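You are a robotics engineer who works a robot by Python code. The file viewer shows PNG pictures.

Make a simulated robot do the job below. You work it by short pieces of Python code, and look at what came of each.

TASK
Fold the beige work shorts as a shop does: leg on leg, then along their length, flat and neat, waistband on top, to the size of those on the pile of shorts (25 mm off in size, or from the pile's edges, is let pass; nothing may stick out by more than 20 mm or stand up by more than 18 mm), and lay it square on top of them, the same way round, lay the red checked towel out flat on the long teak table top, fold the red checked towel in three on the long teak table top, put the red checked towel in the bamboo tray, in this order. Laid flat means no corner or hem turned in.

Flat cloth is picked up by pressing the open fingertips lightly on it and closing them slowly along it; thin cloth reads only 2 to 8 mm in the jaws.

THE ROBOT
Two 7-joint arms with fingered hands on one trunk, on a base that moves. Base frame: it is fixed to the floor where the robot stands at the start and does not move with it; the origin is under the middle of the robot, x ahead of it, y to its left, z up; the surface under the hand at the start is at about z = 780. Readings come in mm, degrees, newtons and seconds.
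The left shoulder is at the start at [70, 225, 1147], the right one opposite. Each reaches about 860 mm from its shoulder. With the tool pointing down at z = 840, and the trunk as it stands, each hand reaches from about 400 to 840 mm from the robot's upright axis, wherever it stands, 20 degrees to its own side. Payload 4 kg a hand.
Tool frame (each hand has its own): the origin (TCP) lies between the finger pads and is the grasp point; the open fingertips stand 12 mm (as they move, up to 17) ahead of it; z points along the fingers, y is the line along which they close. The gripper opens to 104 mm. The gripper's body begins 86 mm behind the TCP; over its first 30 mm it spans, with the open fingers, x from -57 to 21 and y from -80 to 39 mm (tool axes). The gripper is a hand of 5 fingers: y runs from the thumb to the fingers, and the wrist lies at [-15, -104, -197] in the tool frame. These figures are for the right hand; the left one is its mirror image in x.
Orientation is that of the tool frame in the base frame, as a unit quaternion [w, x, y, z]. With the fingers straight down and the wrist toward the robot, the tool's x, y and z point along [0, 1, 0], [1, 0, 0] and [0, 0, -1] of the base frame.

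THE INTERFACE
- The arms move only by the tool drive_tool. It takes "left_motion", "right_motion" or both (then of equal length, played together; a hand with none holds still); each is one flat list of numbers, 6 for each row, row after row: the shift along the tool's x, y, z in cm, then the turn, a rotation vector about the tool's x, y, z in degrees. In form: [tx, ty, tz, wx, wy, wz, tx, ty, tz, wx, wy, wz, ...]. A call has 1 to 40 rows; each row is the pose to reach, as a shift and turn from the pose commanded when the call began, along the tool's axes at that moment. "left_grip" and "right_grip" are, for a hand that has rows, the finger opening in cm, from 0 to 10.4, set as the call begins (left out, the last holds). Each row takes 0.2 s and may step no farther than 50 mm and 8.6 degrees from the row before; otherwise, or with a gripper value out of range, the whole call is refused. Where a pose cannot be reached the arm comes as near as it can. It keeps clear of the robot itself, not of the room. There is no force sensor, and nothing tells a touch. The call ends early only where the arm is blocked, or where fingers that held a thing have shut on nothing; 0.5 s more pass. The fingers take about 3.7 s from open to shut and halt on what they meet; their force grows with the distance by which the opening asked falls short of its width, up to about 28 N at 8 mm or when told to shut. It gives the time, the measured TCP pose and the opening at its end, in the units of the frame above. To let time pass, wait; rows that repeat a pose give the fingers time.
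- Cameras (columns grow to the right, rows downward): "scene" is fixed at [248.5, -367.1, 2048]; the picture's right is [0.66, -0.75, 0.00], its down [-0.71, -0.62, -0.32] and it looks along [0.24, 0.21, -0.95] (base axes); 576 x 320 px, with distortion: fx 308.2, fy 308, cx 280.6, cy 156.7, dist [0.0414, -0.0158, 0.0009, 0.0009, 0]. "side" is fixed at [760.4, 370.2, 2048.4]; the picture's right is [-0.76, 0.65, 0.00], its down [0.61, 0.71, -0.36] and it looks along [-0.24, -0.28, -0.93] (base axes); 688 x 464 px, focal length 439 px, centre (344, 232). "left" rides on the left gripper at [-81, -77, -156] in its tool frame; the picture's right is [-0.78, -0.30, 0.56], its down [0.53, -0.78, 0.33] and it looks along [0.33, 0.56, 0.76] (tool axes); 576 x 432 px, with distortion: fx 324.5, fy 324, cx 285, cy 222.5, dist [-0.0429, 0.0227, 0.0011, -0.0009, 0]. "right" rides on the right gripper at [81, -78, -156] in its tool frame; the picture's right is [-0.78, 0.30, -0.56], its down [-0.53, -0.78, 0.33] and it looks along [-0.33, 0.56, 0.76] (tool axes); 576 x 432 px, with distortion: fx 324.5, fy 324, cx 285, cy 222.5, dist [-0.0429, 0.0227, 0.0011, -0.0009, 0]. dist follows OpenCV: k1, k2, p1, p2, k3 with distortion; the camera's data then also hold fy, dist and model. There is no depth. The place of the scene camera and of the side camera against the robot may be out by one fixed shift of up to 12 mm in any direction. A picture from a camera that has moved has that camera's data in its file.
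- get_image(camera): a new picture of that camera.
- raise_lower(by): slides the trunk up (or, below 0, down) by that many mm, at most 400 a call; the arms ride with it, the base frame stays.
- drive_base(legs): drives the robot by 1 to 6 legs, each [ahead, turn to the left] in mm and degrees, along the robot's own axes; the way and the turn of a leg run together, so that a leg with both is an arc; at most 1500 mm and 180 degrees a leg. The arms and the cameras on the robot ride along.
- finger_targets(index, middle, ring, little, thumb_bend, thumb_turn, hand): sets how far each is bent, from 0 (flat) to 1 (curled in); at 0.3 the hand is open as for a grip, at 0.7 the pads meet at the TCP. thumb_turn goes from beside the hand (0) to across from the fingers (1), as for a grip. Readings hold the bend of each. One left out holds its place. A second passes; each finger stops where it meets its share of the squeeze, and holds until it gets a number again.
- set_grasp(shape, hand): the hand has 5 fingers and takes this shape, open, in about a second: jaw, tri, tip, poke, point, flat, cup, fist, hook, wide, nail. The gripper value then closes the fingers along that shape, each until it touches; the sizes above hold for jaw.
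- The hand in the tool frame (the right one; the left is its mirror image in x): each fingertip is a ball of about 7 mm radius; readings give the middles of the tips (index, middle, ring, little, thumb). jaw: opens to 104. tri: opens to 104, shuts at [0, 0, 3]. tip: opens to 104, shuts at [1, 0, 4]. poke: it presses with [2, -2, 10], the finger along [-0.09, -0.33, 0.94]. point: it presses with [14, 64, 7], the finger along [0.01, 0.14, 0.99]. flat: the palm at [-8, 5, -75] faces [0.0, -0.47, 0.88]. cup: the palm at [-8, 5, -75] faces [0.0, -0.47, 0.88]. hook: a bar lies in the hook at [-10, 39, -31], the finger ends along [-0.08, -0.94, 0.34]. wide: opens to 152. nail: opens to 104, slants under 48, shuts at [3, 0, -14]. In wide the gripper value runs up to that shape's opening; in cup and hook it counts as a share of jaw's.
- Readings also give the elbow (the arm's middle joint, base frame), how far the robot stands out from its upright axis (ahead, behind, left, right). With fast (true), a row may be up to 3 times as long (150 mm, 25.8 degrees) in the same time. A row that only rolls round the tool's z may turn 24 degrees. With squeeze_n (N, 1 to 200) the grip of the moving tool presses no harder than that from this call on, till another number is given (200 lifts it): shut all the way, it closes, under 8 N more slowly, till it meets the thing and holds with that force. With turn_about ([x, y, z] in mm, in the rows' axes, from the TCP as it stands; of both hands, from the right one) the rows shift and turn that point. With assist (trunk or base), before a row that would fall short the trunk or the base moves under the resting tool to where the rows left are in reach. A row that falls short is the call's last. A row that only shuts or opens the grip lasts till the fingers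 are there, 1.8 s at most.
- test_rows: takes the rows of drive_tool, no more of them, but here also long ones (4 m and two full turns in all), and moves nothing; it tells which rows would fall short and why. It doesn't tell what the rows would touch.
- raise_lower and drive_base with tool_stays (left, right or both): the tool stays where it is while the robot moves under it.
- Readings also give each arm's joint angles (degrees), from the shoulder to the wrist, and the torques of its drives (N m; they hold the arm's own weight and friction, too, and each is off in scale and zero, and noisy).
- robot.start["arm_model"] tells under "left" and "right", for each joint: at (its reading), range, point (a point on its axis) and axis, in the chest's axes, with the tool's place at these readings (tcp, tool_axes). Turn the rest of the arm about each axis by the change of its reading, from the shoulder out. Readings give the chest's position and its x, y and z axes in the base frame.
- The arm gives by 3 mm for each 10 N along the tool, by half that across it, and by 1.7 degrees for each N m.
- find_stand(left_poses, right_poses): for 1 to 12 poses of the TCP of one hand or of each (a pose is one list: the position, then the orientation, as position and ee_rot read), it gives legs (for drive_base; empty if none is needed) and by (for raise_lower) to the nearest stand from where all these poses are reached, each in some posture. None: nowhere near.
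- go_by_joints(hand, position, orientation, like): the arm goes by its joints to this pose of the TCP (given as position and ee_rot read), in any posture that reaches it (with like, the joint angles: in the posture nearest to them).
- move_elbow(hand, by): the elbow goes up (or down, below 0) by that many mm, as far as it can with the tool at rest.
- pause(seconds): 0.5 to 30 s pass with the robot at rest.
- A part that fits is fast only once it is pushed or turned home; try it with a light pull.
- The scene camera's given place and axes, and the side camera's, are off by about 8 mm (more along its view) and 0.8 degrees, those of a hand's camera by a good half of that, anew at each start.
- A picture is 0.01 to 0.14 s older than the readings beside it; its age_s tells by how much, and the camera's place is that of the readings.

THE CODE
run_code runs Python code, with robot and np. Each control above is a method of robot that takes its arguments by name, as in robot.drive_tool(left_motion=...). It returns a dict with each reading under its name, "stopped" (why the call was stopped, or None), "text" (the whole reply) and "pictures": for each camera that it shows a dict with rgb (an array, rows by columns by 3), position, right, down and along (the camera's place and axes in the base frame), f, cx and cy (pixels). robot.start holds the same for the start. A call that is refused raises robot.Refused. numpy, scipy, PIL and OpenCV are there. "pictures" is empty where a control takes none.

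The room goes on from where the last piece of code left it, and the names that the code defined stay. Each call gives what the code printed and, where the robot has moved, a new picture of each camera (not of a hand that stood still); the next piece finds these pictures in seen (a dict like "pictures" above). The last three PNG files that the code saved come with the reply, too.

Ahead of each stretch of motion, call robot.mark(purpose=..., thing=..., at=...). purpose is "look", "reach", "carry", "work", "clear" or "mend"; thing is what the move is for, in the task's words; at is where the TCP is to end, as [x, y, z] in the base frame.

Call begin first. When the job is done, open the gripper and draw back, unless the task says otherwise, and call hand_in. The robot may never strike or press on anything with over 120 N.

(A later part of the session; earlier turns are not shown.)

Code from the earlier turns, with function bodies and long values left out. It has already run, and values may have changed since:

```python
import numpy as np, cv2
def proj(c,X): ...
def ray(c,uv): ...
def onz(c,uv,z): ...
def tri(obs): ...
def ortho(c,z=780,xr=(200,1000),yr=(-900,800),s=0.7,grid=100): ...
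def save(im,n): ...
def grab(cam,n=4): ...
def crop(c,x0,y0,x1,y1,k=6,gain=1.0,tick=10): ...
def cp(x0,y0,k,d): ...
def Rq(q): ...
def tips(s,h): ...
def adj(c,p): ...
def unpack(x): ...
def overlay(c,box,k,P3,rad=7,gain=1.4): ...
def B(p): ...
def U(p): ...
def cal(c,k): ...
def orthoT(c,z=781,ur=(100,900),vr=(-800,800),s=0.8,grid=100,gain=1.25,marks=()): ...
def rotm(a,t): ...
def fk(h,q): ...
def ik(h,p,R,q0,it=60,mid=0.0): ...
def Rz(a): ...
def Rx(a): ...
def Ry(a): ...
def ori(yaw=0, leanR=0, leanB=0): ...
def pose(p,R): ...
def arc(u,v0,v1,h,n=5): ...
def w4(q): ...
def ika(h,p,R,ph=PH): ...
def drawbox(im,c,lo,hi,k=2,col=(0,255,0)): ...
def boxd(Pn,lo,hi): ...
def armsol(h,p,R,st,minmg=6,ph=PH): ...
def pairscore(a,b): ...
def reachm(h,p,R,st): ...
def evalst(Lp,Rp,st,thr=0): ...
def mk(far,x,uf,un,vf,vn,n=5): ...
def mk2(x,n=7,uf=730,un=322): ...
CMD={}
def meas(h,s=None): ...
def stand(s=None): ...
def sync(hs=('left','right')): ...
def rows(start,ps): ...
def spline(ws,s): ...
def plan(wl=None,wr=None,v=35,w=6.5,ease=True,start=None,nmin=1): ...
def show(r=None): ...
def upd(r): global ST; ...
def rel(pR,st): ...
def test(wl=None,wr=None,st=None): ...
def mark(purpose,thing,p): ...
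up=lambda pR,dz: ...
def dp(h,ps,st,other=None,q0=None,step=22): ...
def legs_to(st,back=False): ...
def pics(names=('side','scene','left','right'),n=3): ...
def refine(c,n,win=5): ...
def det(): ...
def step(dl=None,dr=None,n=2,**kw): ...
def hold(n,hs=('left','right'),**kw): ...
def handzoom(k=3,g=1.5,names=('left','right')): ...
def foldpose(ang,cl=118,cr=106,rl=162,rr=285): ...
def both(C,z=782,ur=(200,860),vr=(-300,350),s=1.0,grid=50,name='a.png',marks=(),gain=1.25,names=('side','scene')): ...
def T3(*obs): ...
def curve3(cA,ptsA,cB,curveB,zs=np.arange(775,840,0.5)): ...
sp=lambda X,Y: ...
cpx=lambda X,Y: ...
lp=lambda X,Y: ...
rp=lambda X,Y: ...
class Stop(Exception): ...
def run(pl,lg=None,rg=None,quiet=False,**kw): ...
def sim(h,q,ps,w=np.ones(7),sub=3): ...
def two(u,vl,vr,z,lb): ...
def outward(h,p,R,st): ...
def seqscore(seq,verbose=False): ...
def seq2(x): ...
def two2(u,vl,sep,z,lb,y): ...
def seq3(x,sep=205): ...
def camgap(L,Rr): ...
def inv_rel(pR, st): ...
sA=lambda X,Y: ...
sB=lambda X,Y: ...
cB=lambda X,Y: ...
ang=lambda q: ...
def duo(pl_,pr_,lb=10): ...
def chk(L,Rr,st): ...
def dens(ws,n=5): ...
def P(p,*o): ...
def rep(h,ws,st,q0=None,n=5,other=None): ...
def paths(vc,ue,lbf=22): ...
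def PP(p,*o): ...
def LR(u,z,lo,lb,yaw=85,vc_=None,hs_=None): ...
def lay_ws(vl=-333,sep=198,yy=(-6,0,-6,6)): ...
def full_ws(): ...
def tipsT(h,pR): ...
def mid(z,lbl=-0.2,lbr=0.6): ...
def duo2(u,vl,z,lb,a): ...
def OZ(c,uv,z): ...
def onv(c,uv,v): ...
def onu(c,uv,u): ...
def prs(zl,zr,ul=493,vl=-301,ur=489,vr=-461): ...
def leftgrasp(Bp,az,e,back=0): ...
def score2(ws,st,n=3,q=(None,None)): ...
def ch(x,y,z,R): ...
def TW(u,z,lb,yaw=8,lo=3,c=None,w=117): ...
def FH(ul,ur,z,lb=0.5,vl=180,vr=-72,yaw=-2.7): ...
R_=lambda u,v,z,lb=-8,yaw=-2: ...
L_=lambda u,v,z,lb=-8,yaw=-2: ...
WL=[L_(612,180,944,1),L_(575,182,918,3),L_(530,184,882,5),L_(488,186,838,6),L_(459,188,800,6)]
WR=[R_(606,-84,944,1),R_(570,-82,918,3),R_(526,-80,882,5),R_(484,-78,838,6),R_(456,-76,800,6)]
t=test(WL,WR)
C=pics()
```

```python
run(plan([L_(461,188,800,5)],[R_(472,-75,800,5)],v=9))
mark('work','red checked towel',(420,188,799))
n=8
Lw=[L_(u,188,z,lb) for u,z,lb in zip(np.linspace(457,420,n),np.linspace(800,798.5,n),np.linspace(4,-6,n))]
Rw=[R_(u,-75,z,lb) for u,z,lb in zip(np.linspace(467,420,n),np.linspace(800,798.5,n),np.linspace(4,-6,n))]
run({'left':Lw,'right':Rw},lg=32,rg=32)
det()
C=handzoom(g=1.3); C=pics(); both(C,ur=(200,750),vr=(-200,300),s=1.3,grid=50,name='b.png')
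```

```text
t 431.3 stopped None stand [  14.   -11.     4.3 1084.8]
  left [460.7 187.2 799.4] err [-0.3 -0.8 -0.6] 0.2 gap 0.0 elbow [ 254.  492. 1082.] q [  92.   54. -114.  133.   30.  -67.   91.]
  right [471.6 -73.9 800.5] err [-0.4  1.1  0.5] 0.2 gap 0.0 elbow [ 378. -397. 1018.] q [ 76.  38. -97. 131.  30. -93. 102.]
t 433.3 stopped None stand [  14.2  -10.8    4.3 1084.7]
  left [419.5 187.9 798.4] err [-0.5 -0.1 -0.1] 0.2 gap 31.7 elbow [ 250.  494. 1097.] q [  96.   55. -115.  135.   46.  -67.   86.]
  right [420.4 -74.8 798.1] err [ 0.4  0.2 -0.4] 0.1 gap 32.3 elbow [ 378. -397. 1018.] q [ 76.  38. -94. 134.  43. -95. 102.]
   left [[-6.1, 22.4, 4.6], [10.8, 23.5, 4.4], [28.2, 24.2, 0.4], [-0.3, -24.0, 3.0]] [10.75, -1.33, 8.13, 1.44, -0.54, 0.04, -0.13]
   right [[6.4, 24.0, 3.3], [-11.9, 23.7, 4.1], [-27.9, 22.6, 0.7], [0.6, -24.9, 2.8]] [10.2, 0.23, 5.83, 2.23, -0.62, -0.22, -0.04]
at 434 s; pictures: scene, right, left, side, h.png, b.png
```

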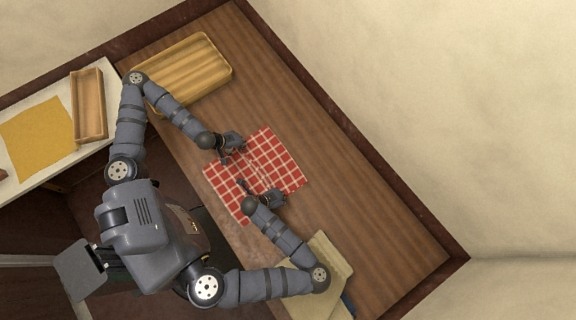

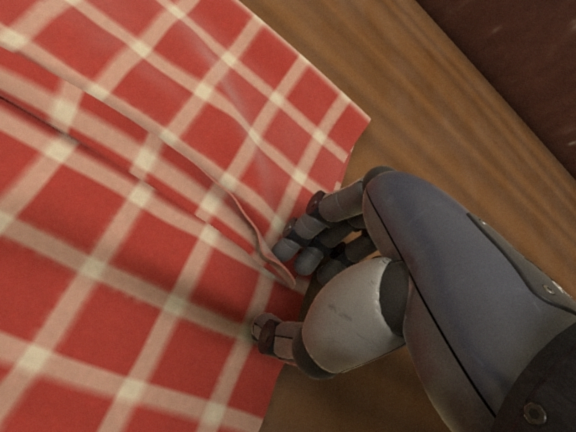

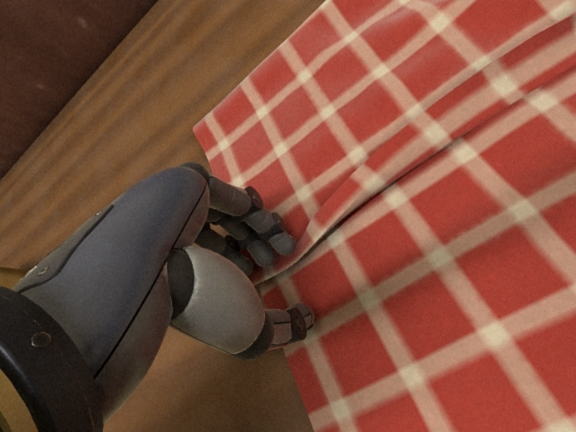

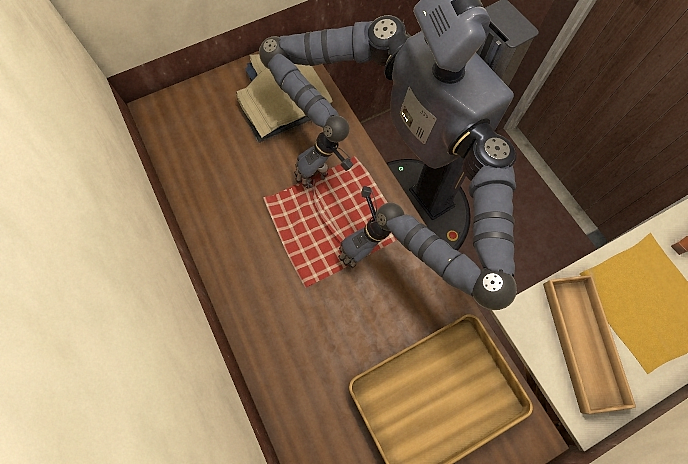

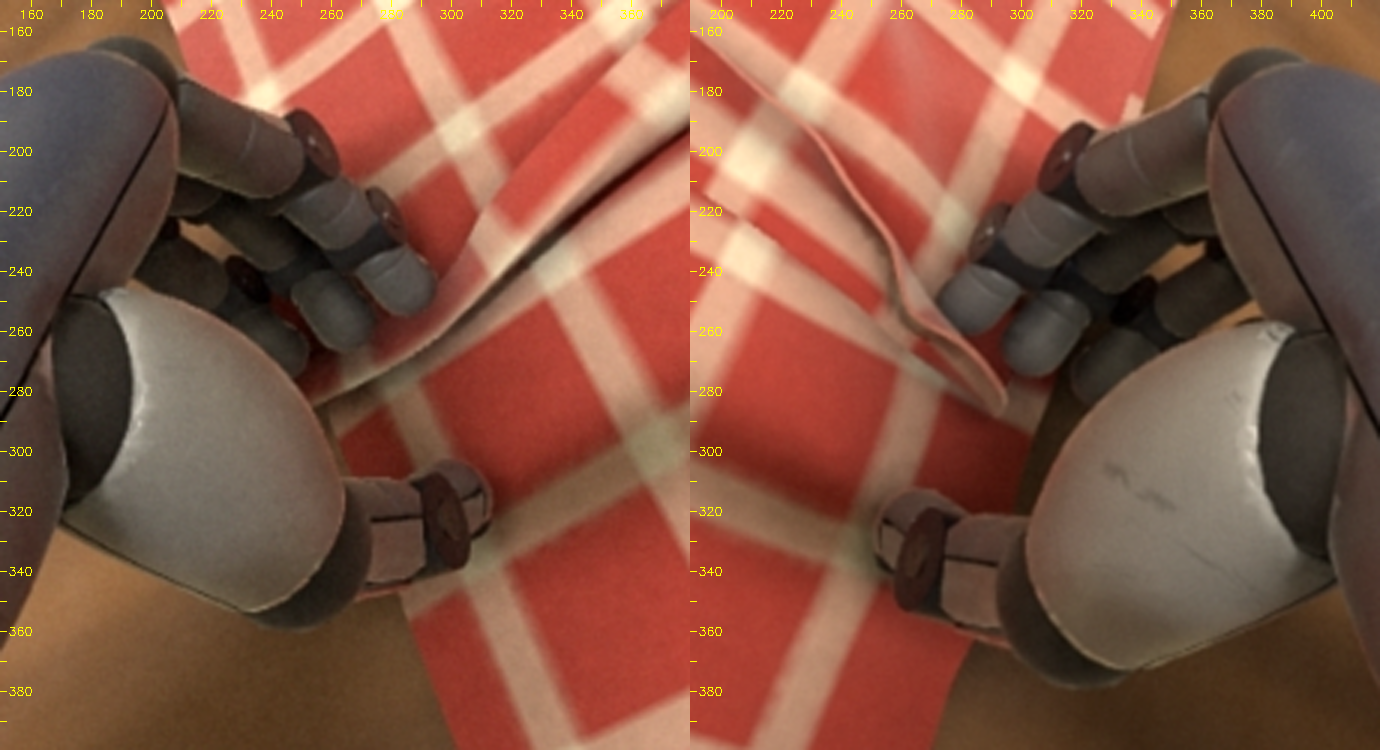

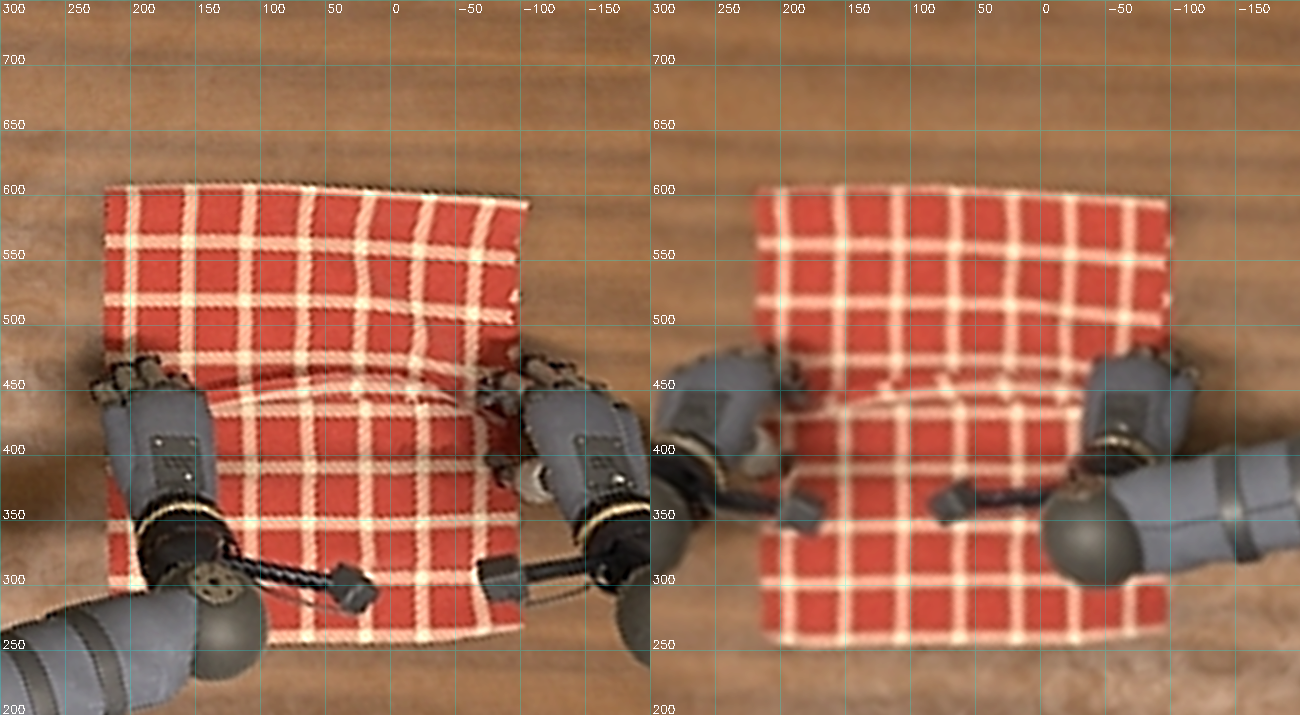

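```python
C=pics(n=5)
save(np.hstack([crop(C['left'],230,190,370,320,5,1.7),crop(C['right'],200,190,340,320,5,1.7)]),'a.png')
save(crop(C['side'],285,165,365,270,9,1.4),'b.png')
for nm,cam,uv in (('Lend','left',(254,286)),('Lmid','left',(288,268)),('Lin','left',(325,236)),('Rend','right',(294,286)),('Rmid','right',(272,260)),('Rin','right',(255,232))):
    print(nm,[OZ(C[cam],uv,z).round(0).tolist() for z in (785,796,807)])
print(tipsT('left',meas('left'))[[0,1,2,4]],tipsT('right',meas('right'))[[0,1,2,4]])
```

```text
Lend [[432.0, 214.0, 785.0], [427.0, 208.0, 796.0], [422.0, 202.0, 807.0]]
Lmid [[429.0, 186.0, 785.0], [425.0, 182.0, 796.0], [420.0, 177.0, 807.0]]
Lin [[434.0, 155.0, 785.0], [429.0, 152.0, 796.0], [424.0, 150.0, 807.0]]
Rend [[427.0, -87.0, 785.0], [423.0, -81.0, 796.0], [419.0, -75.0, 807.0]]
Rmid [[435.0, -66.0, 785.0], [430.0, -62.0, 796.0], [426.0, -57.0, 807.0]]
Rin [[445.0, -49.0, 785.0], [440.0, -45.0, 796.0], [435.0, -42.0, 807.0]]
[[441.1 180.9 791.6]
 [442.8 197.8 791.3]
 [444.4 215.2 794.8]
 [395.4 188.3 798. ]] [[ 444.1  -69.1  792.4]
 [ 443.1  -87.4  791.4]
 [ 441.8 -103.4  794.7]
 [ 395.4  -73.3  798. ]]
at 434 s; pictures: a.png, b.png
```

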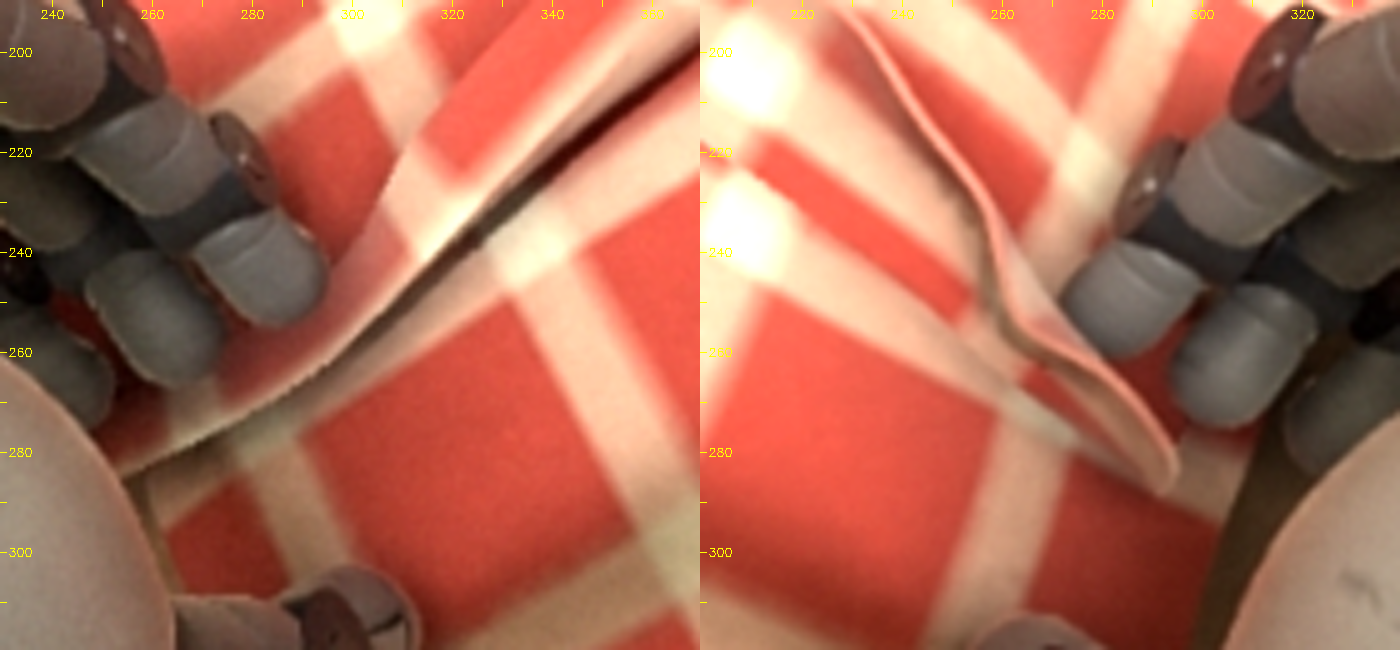

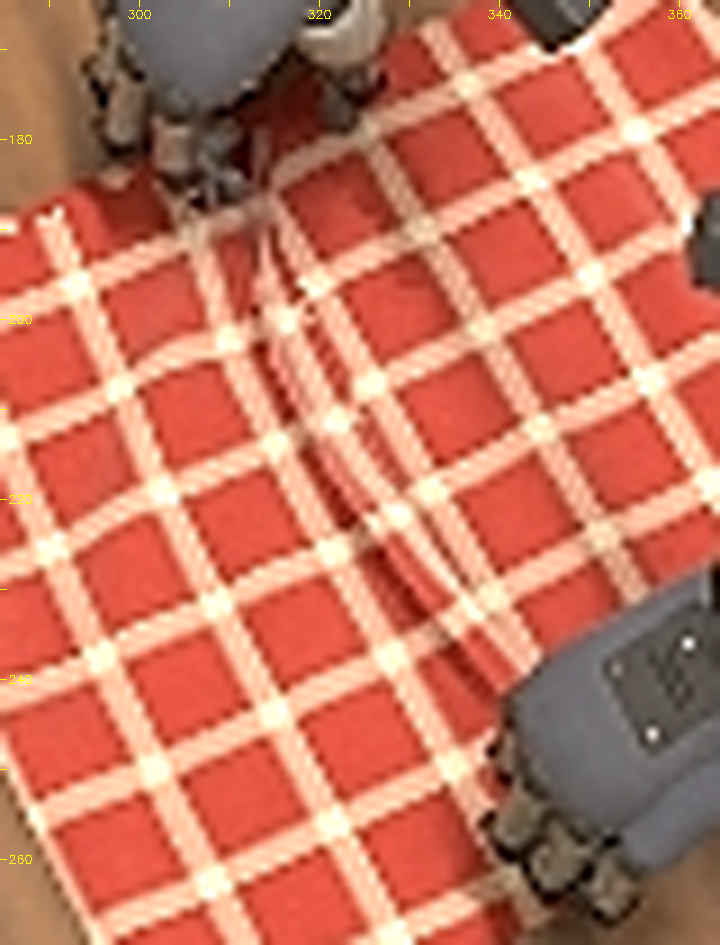

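```python
mark('mend','red checked towel',(430,190,799))
n=6
Lw=[L_(u,v,z,lb) for u,v,z,lb in zip(np.linspace(421.5,429,n),np.linspace(188,190,n),np.linspace(798.7,799,n),np.linspace(-5,-2,n))]
Rw=[R_(u,v,z,lb) for u,v,z,lb in zip(np.linspace(422,430,n),np.linspace(-73,-68,n),np.linspace(799,800,n),np.linspace(-5,-2,n))]
run({'left':Lw+Lw[-1:]*2,'right':Rw+Rw[-1:]*2},lg=0,rg=0)
det()
run(plan([L_(440,190,815,-1),L_(462,190,845,0)],[R_(441,-68,816,-1),R_(462,-68,846,0)],v=20))
det()
C=handzoom(g=1.4)
```

```text
t 436.0 stopped None stand [  14.3  -10.9    4.3 1084.7]
  left [428.9 189.6 798.9] err [-0.1 -0.4 -0.1] 0.4 gap 0.0 elbow [ 249.  495. 1092.] q [  95.   56. -115.  136.   40.  -68.   88.]
  right [430.2 -67.3 800. ] err [ 0.2  0.7 -0. ] 0.3 gap 0.0 elbow [ 383. -388. 1016.] q [ 76.  36. -95. 134.  39. -96. 104.]
   left [[-8.6, 0.8, 2.9], [10.9, 0.8, 4.1], [27.7, 0.2, -0.5], [0.9, -2.7, 3.3]] [10.76, -1.22, 8.29, 1.4, -0.76, -0.07, -0.02]
   right [[9.7, 1.5, 4.1], [-10.5, 2.0, 6.0], [-28.2, -0.8, -0.3], [-1.1, -5.1, 3.8]] [10.44, 1.38, 5.74, 2.56, -0.71, -0.11, 0.04]
t 437.9 stopped None stand [  14.3  -11.     4.3 1084.9]
  left [461.9 189.3 845. ] err [-0.1 -0.7  0. ] 0.4 gap 0.0 elbow [ 251.  492. 1118.] q [ 102.   55. -112.  132.   49.  -67.   84.]
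  right [462.  -67.5 845.5] err [ 0.   0.5 -0.5] 0.3 gap 0.0 elbow [ 386. -393. 1046.] q [ 82.  37. -91. 132.  45. -96.  99.]
   left [[-8.7, 1.6, 4.0], [12.8, 3.9, 4.1], [28.5, 3.7, 0.2], [2.2, -1.0, 0.1]] [11.36, -2.09, 8.46, 0.61, -0.81, 0.02, -0.01]
   right [[5.9, 1.0, 4.0], [-9.3, 3.9, 6.2], [-28.9, -1.3, -0.7], [-2.3, -3.0, 2.8]] [10.21, 0.4, 6.3, 1.56, -0.82, -0.09, 0.02]
at 438 s; pictures: scene, right, left, side, h.png
```

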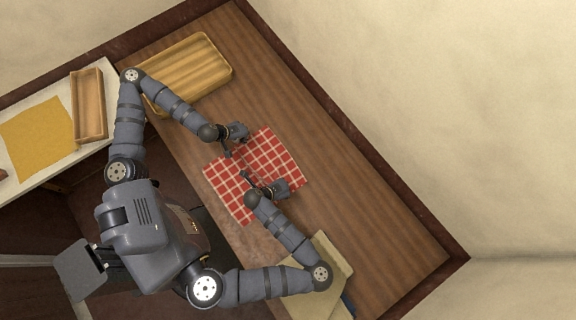

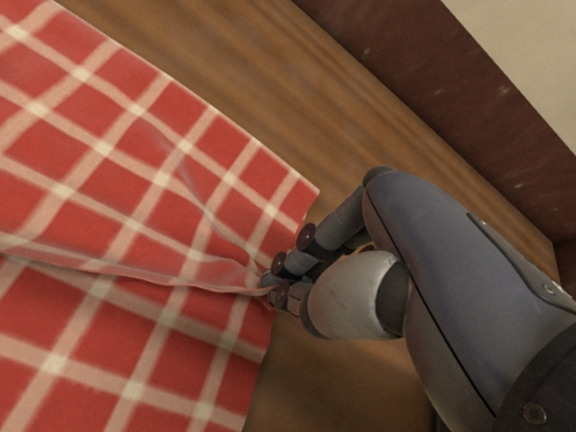

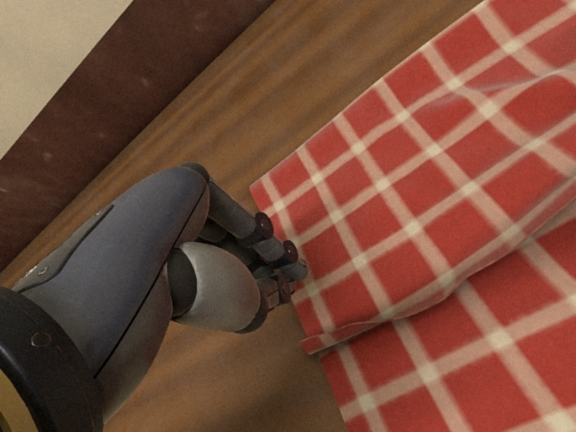

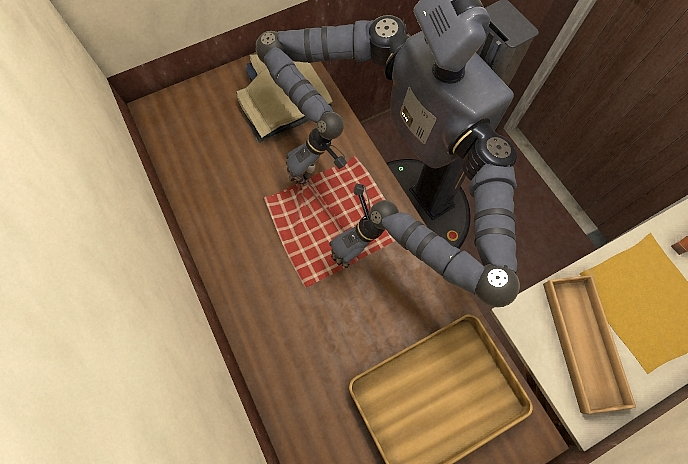

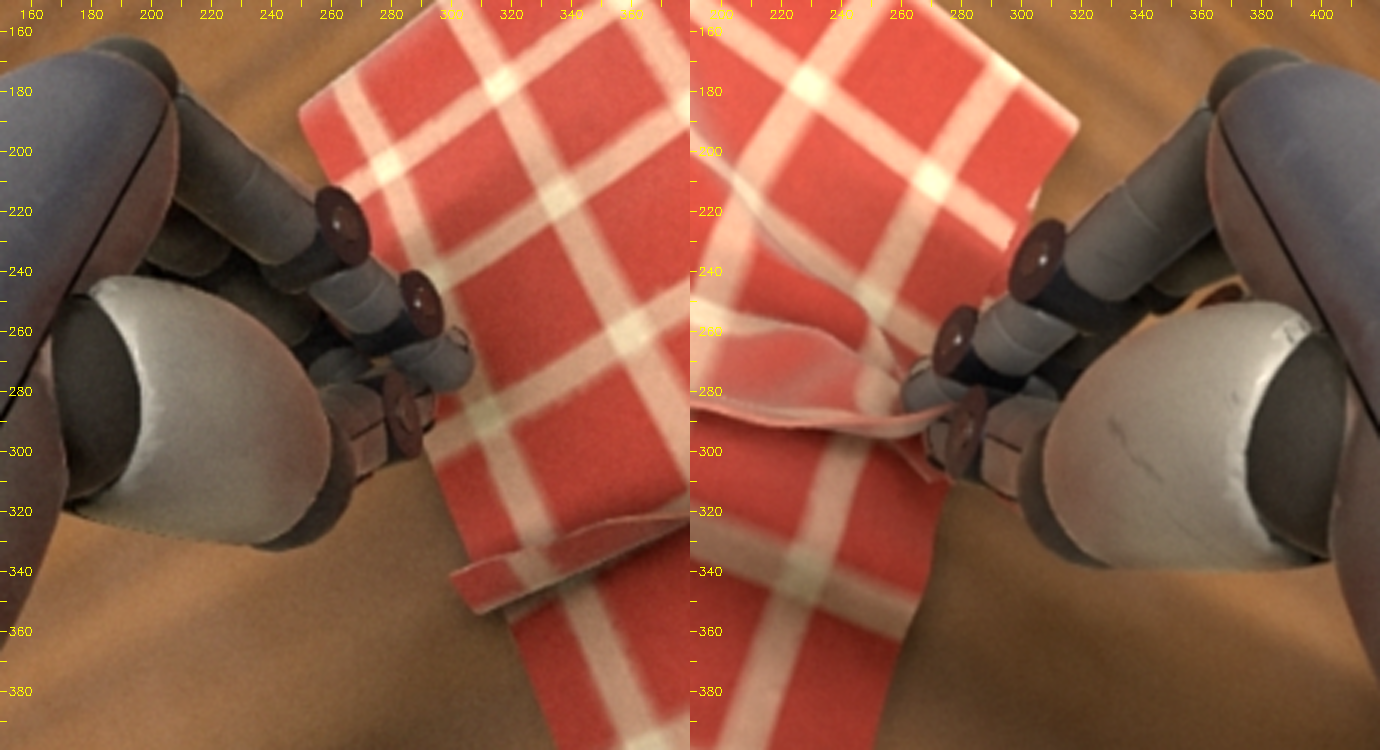

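```python
C=pics(n=6)
save(crop(C['left'],280,200,576,400,4,1.5),'a.png')
save(crop(C['side'],295,165,375,275,9,1.4),'b.png')
both(C,z=785,ur=(380,520),vr=(40,240),s=3.2,names=('left','scene'),grid=20,name='c.png',gain=1.4)
```

```text
at 438 s; pictures: a.png, b.png, c.png
```

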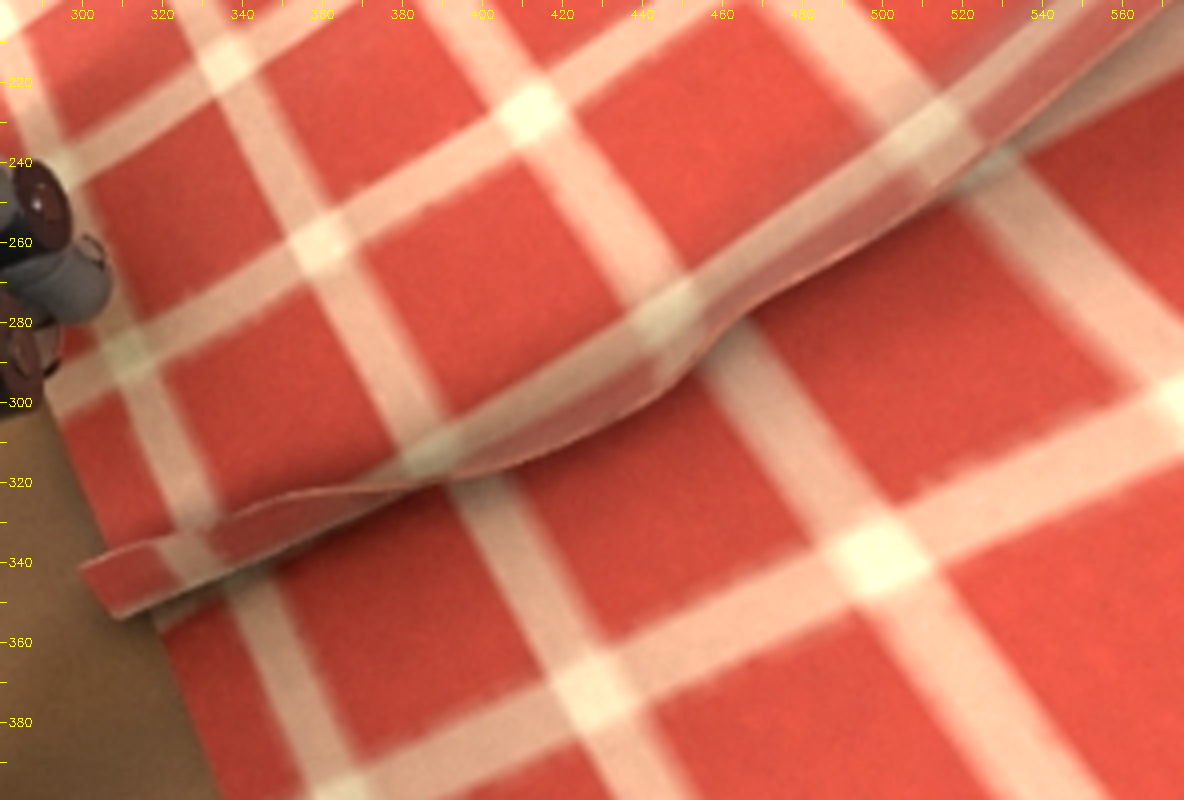

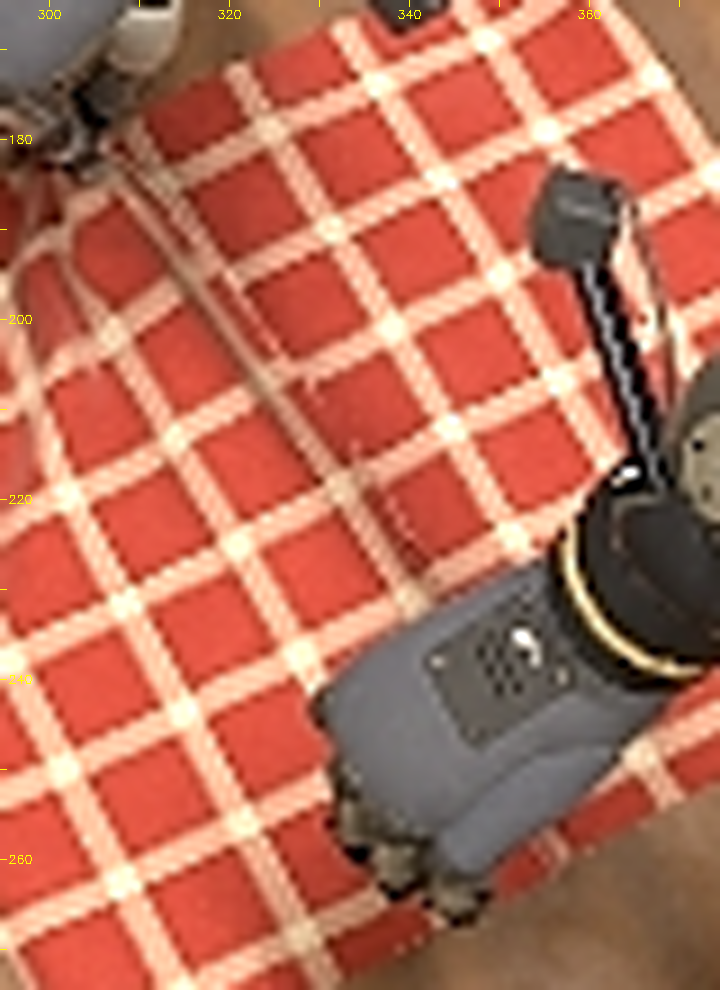

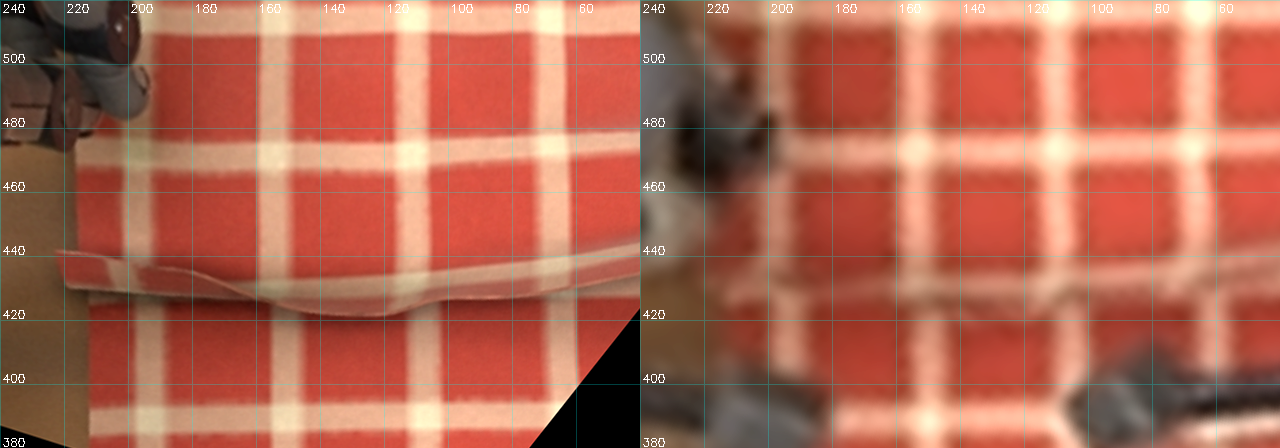

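```python
mark('mend','red checked towel',(436,151,795))
LO=lambda u,v,z,lb=0,yaw=-2,lo=4: PP((u,v,z),yaw,-lo,lb)
RO=lambda u,v,z,lb=0,yaw=-2,lo=4: PP((u,v,z),yaw,lo,lb)
WL=[LO(440,165,835,1,-4,2),LO(428,152,815,3,-5,3),LO(426,151,795.7,4,-5,3)]
print([round(camgap(l,CMD['right'])) for l in WL],score2([(l,CMD['right']) for l in WL],stand()))
t=test(WL); assert 'short' not in t
run(plan(WL,None,v=11),lg=36)
print(tipsT('left',meas('left'))[[0,1,2,4]])
C=pics(('left',),4); save(crop(C['left'],220,190,420,370,4,1.6),'a.png')
```

```text
[89, 95, 106] (15, 37, 22)
every row is in reach
left fingertips at the last pose, as now bent (base frame): [[449.0, 40.0, 792.0], [457.0, 58.0, 792.0], [462.0, 74.0, 795.0], [467.0, 87.0, 806.0], [448.0, 51.0, 795.0]]
t 440.1 stopped None stand [  14.3  -11.     4.3 1086.2]
  left [426.  150.6 795.6] err [-0.  -0.4 -0.1] 0.2 gap 34.9 elbow [ 272.  477. 1079.] q [  91.   50. -116.  138.   27.  -70.   97.]
  right [462.2 -67.3 845.8] err [ 0.2  0.7 -0.2] 0.3 gap 0.0 elbow [ 387. -393. 1046.] q [ 82.  37. -91. 132.  45. -95.  99.]
[[450.6 142.9 794.4]
 [451.8 159.5 792.8]
 [453.6 176.8 796.4]
 [400.3 152.5 791.6]]
at 440 s; pictures: scene, left, side, a.png
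```

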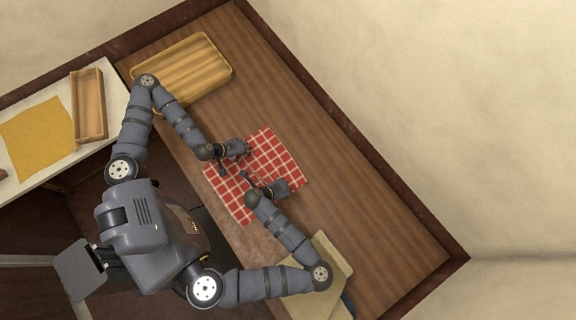

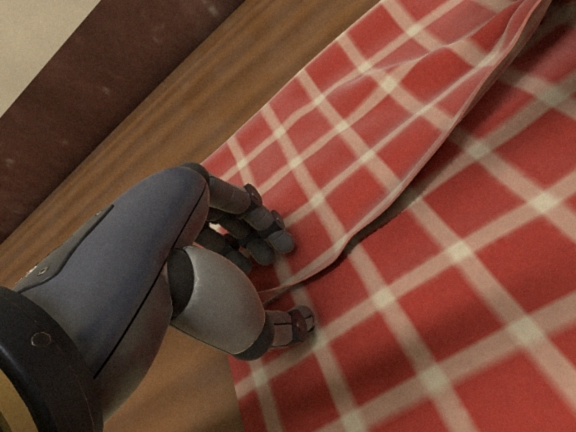

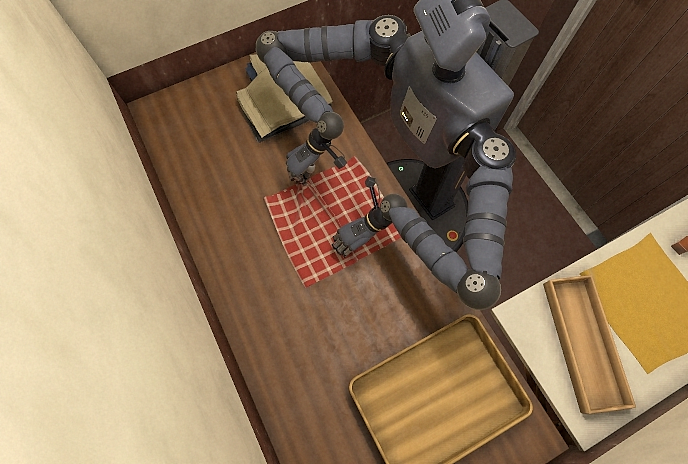

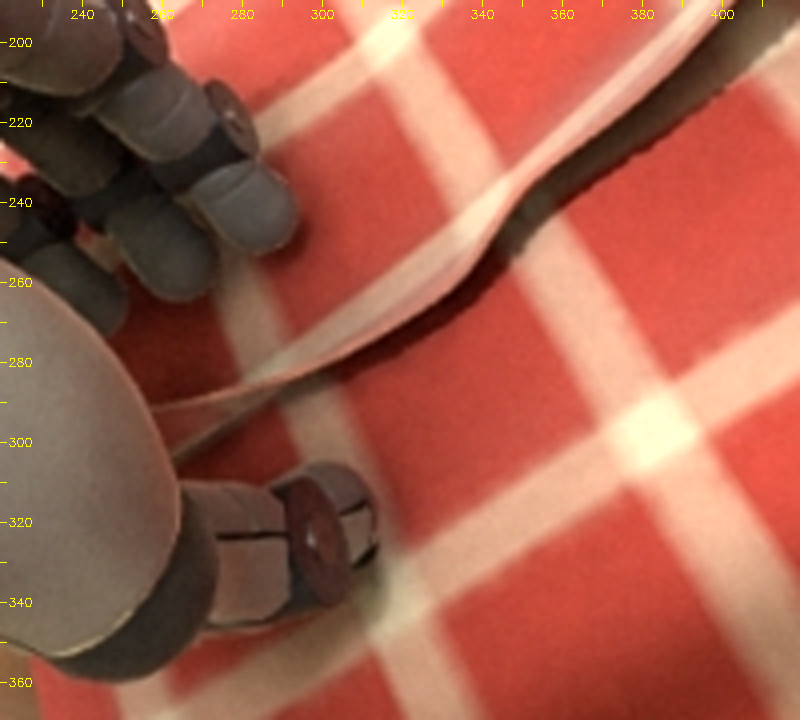

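```python
n=7
Lw=[LO(u,v,z,lb,-5,3) for u,v,z,lb in zip(np.linspace(427,442,n),[146,142,141,141,141,141,141],[794.6,794.2,794,794,794,794,794],np.linspace(3,1,n))]
run({'left':Lw+Lw[-1:]*2},lg=0)
det()
C=pics(('left',),4); save(crop(C['left'],220,190,420,370,4,1.6),'a.png')
```

```text
t 442.3 stopped None stand [  14.1  -11.     4.3 1086.1]
  left [442.3 139.7 795. ] err [ 0.3 -1.3  1. ] 0.3 gap 0.0 elbow [ 288.  466. 1083.] q [  91.   47. -114.  134.   34.  -68.   94.]
  right [462.  -67.3 845.7] err [-0.   0.7 -0.3] 0.3 gap 0.0 elbow [ 387. -393. 1046.] q [ 82.  37. -91. 132.  45. -95.  99.]
   left [[-6.1, 3.5, 4.6], [10.9, 0.4, 4.1], [28.5, 0.4, -0.5], [-0.2, -8.3, 3.6]] [10.66, -0.74, 7.46, 1.79, -0.52, -0.21, -0.07]
   right [[6.4, 1.4, 3.6], [-9.3, 3.9, 6.2], [-28.9, -1.3, -0.7], [-2.3, -3.0, 2.8]] [10.58, 0.41, 6.4, 1.36, -0.87, -0.23, 0.07]
at 443 s; pictures: scene, left, side, a.png
```

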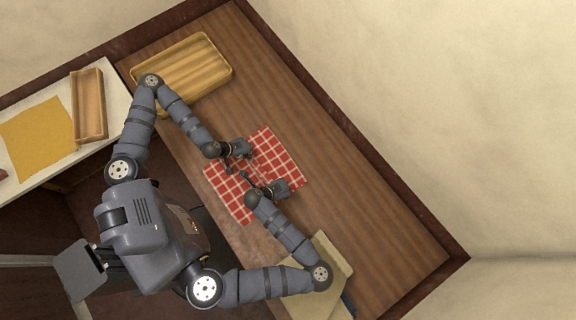

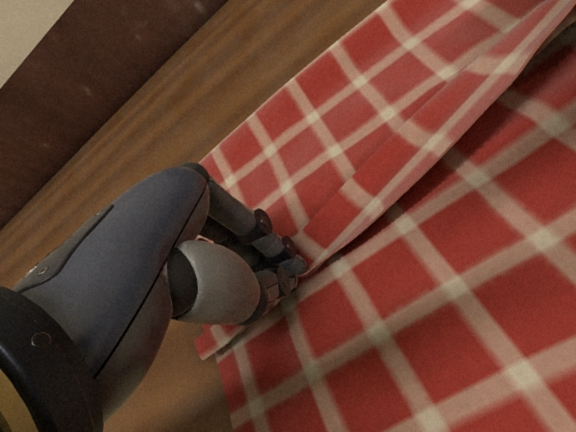

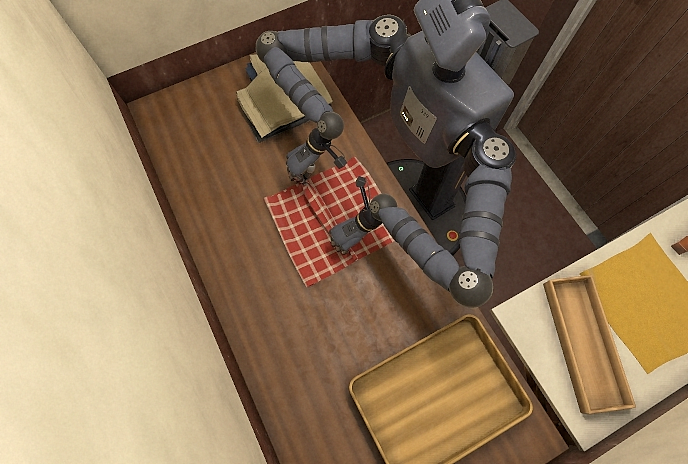

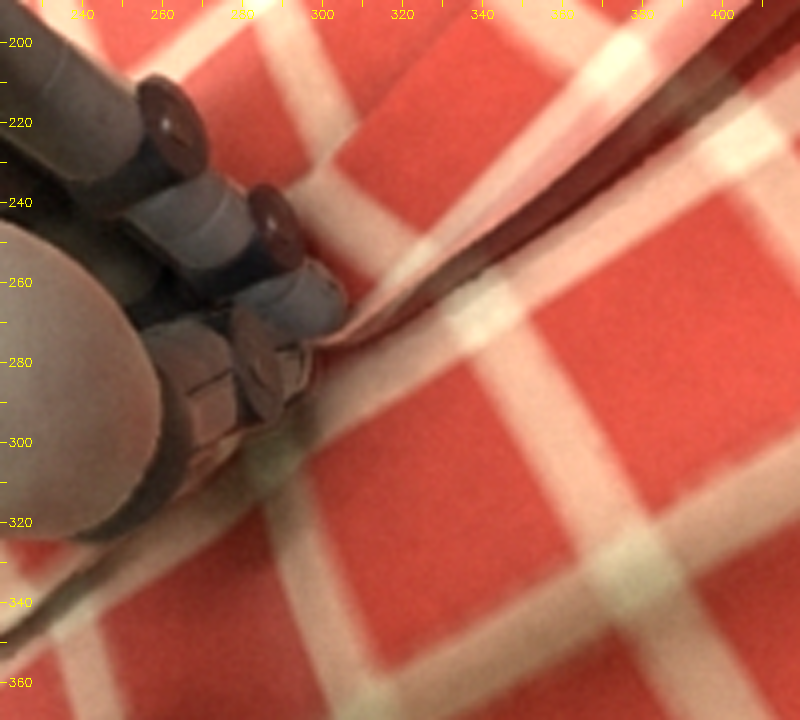

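```python
run(plan([LO(446,143,815,1,-5,3),LO(464,146,845,0,-4,4)],None,v=20))
det()
C=pics(); save(crop(C['left'],170,170,470,420,3,1.5),'a.png'); both(C,ur=(350,680),vr=(-200,300),s=1.3,grid=50,name='b.png')
```

```text
t 444.6 stopped None stand [  14.4  -11.2    4.3 1084.7]
  left [464.1 145.4 844.7] err [ 0.1 -0.6 -0.3] 0.2 gap 0.0 elbow [ 279.  471. 1116.] q [  99.   49. -110.  132.   48.  -66.   88.]
  right [462.3 -67.4 845.9] err [ 0.3  0.6 -0.1] 0.3 gap 0.0 elbow [ 387. -393. 1046.] q [ 82.  37. -91. 132.  45. -96.  99.]
   left [[-6.9, 1.9, 2.8], [11.1, 4.6, 7.2], [28.5, 0.4, -0.5], [1.4, 4.7, 0.5]] [11.9, -1.84, 8.46, 0.5, -0.77, -0.13, 0.03]
   right [[6.4, 1.4, 3.6], [-9.3, 3.9, 6.2], [-28.9, -1.3, -0.7], [-2.3, -3.0, 2.8]] [10.6, 0.35, 6.43, 1.37, -0.82, -0.13, -0.02]
at 445 s; pictures: scene, left, side, a.png, b.png
```

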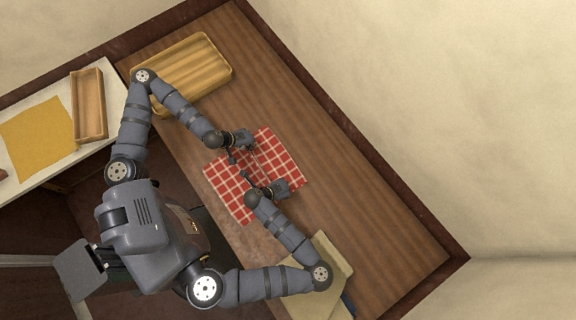

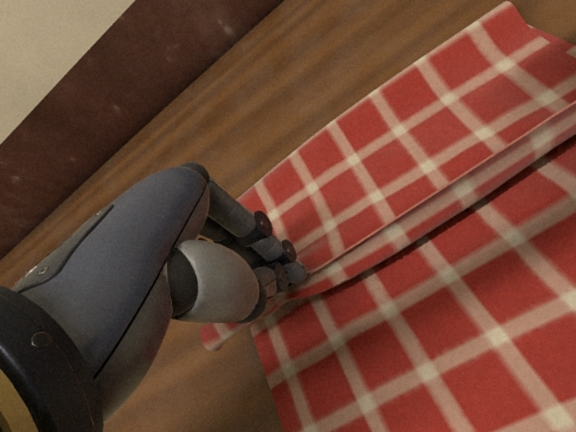

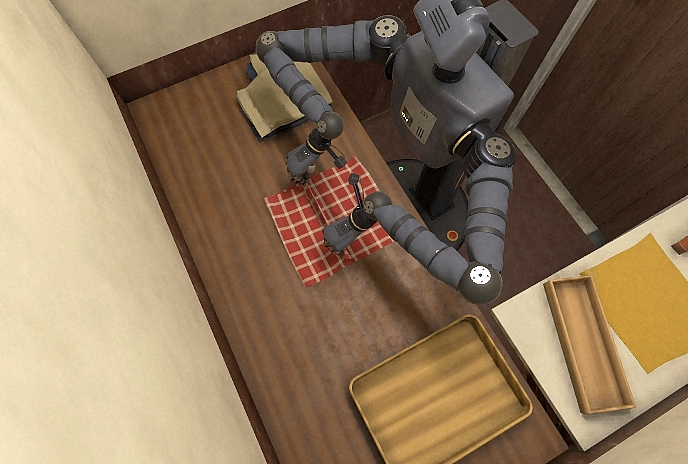

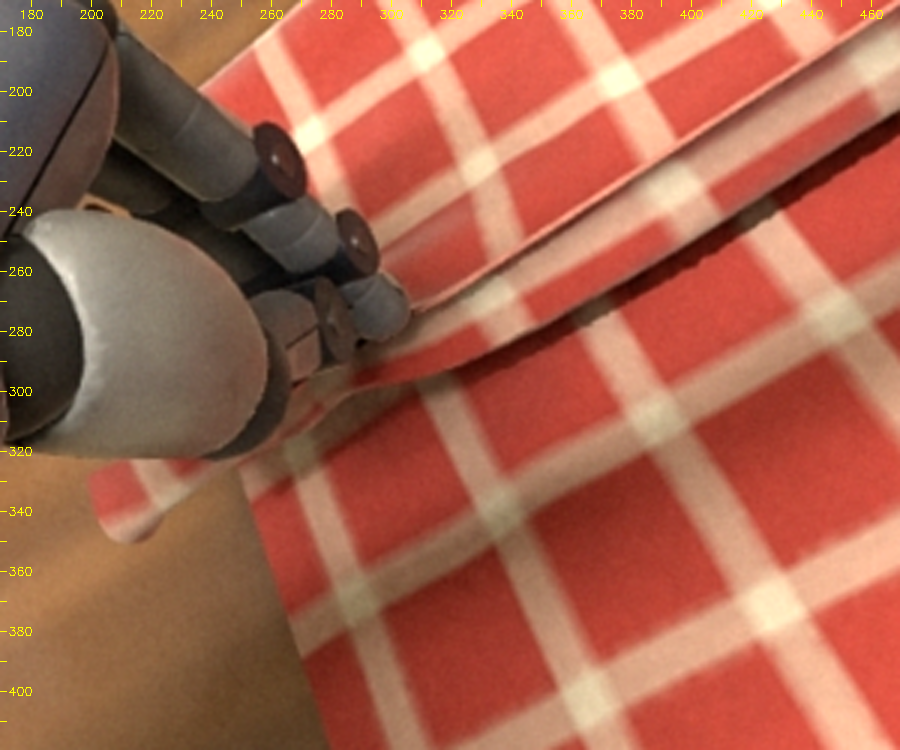

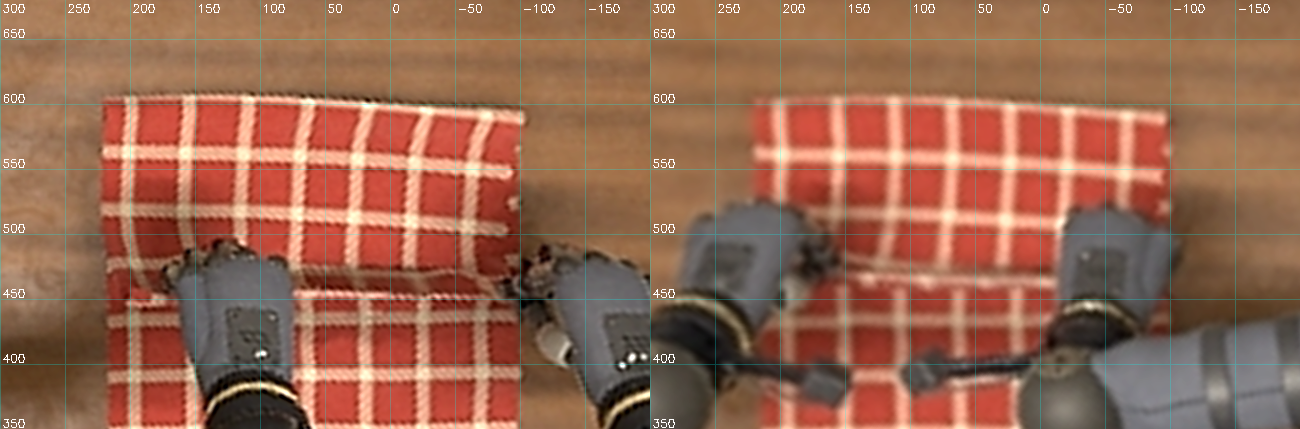

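```python
mark('work','red checked towel',(462,140,822))
pts=[(510,890,6),(575,932,14),(632,957,20)]
WL=[LO(u+2,146-i*2.5,z,lb,-3,4) for i,(u,z,lb) in enumerate(pts)]; WR=[RO(u-2,-68-i*2.5,z,lb,-2,2) for i,(u,z,lb) in enumerate(pts)]
pts=[(590,932,20),(535,890,18),(492,850,16),(464,822,14)]
WL2=[LO(u+2,140,z,lb,-3,4) for u,z,lb in pts]; WR2=[RO(u-2,-73,z,lb,-2,2) for u,z,lb in pts]
print(score2(list(zip(WL+WL2,WR+WR2)),stand()),[round(camgap(a,b)) for a,b in zip(WL+WL2,WR+WR2)])
t=test(WL+WL2,WR+WR2); assert 'short' not in t
run(plan(WL,WR,v=28))
det()
C=pics(); save(np.hstack([C['left']['rgb'],C['right']['rgb']]),'a.png'); both(C,ur=(200,750),vr=(-200,300),s=1.3,grid=50,name='b.png')
```

```text
(21, 15, 32) [69, 68, 66, 65, 66, 66, 67]
every row is in reach
left fingertips at the last pose, as now bent (base frame): [[486.0, 21.0, 820.0], [495.0, 37.0, 816.0], [493.0, 55.0, 820.0], [496.0, 70.0, 832.0], [490.0, 29.0, 823.0]]
right fingertips at the last pose, as now bent (base frame): [[437.0, -170.0, 818.0], [436.0, -187.0, 816.0], [425.0, -203.0, 820.0], [421.0, -218.0, 832.0], [431.0, -178.0, 818.0]]
t 447.0 stopped None stand [  14.4  -11.     4.3 1084.1]
  left [635.  140.5 956.7] err [ 1.  -0.5 -0.3] 0.3 gap 0.0 elbow [ 309.  434. 1147.] q [ 105.   40. -105.  108.   43.  -58.   82.]
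  right [630.9 -72.5 956.2] err [ 0.9  0.5 -0.8] 0.3 gap 0.0 elbow [ 390. -390. 1088.] q [ 91.  37. -87. 112.  36. -83.  85.]
   left [[-6.4, -0.4, 2.1], [11.9, 6.2, 7.1], [28.5, 0.4, -0.5], [1.4, 4.7, 0.5]] [14.87, -0.17, 10.19, -0.59, -1.08, -0.14, 0.05]
   right [[6.5, 1.2, 4.2], [-9.3, 3.9, 6.2], [-28.9, -1.3, -0.7], [-2.3, -3.0, 2.8]] [12.34, 1.01, 7.35, 0.44, -1.2, 0.11, 0.02]
at 448 s; pictures: scene, right, left, side, a.png, b.png
```

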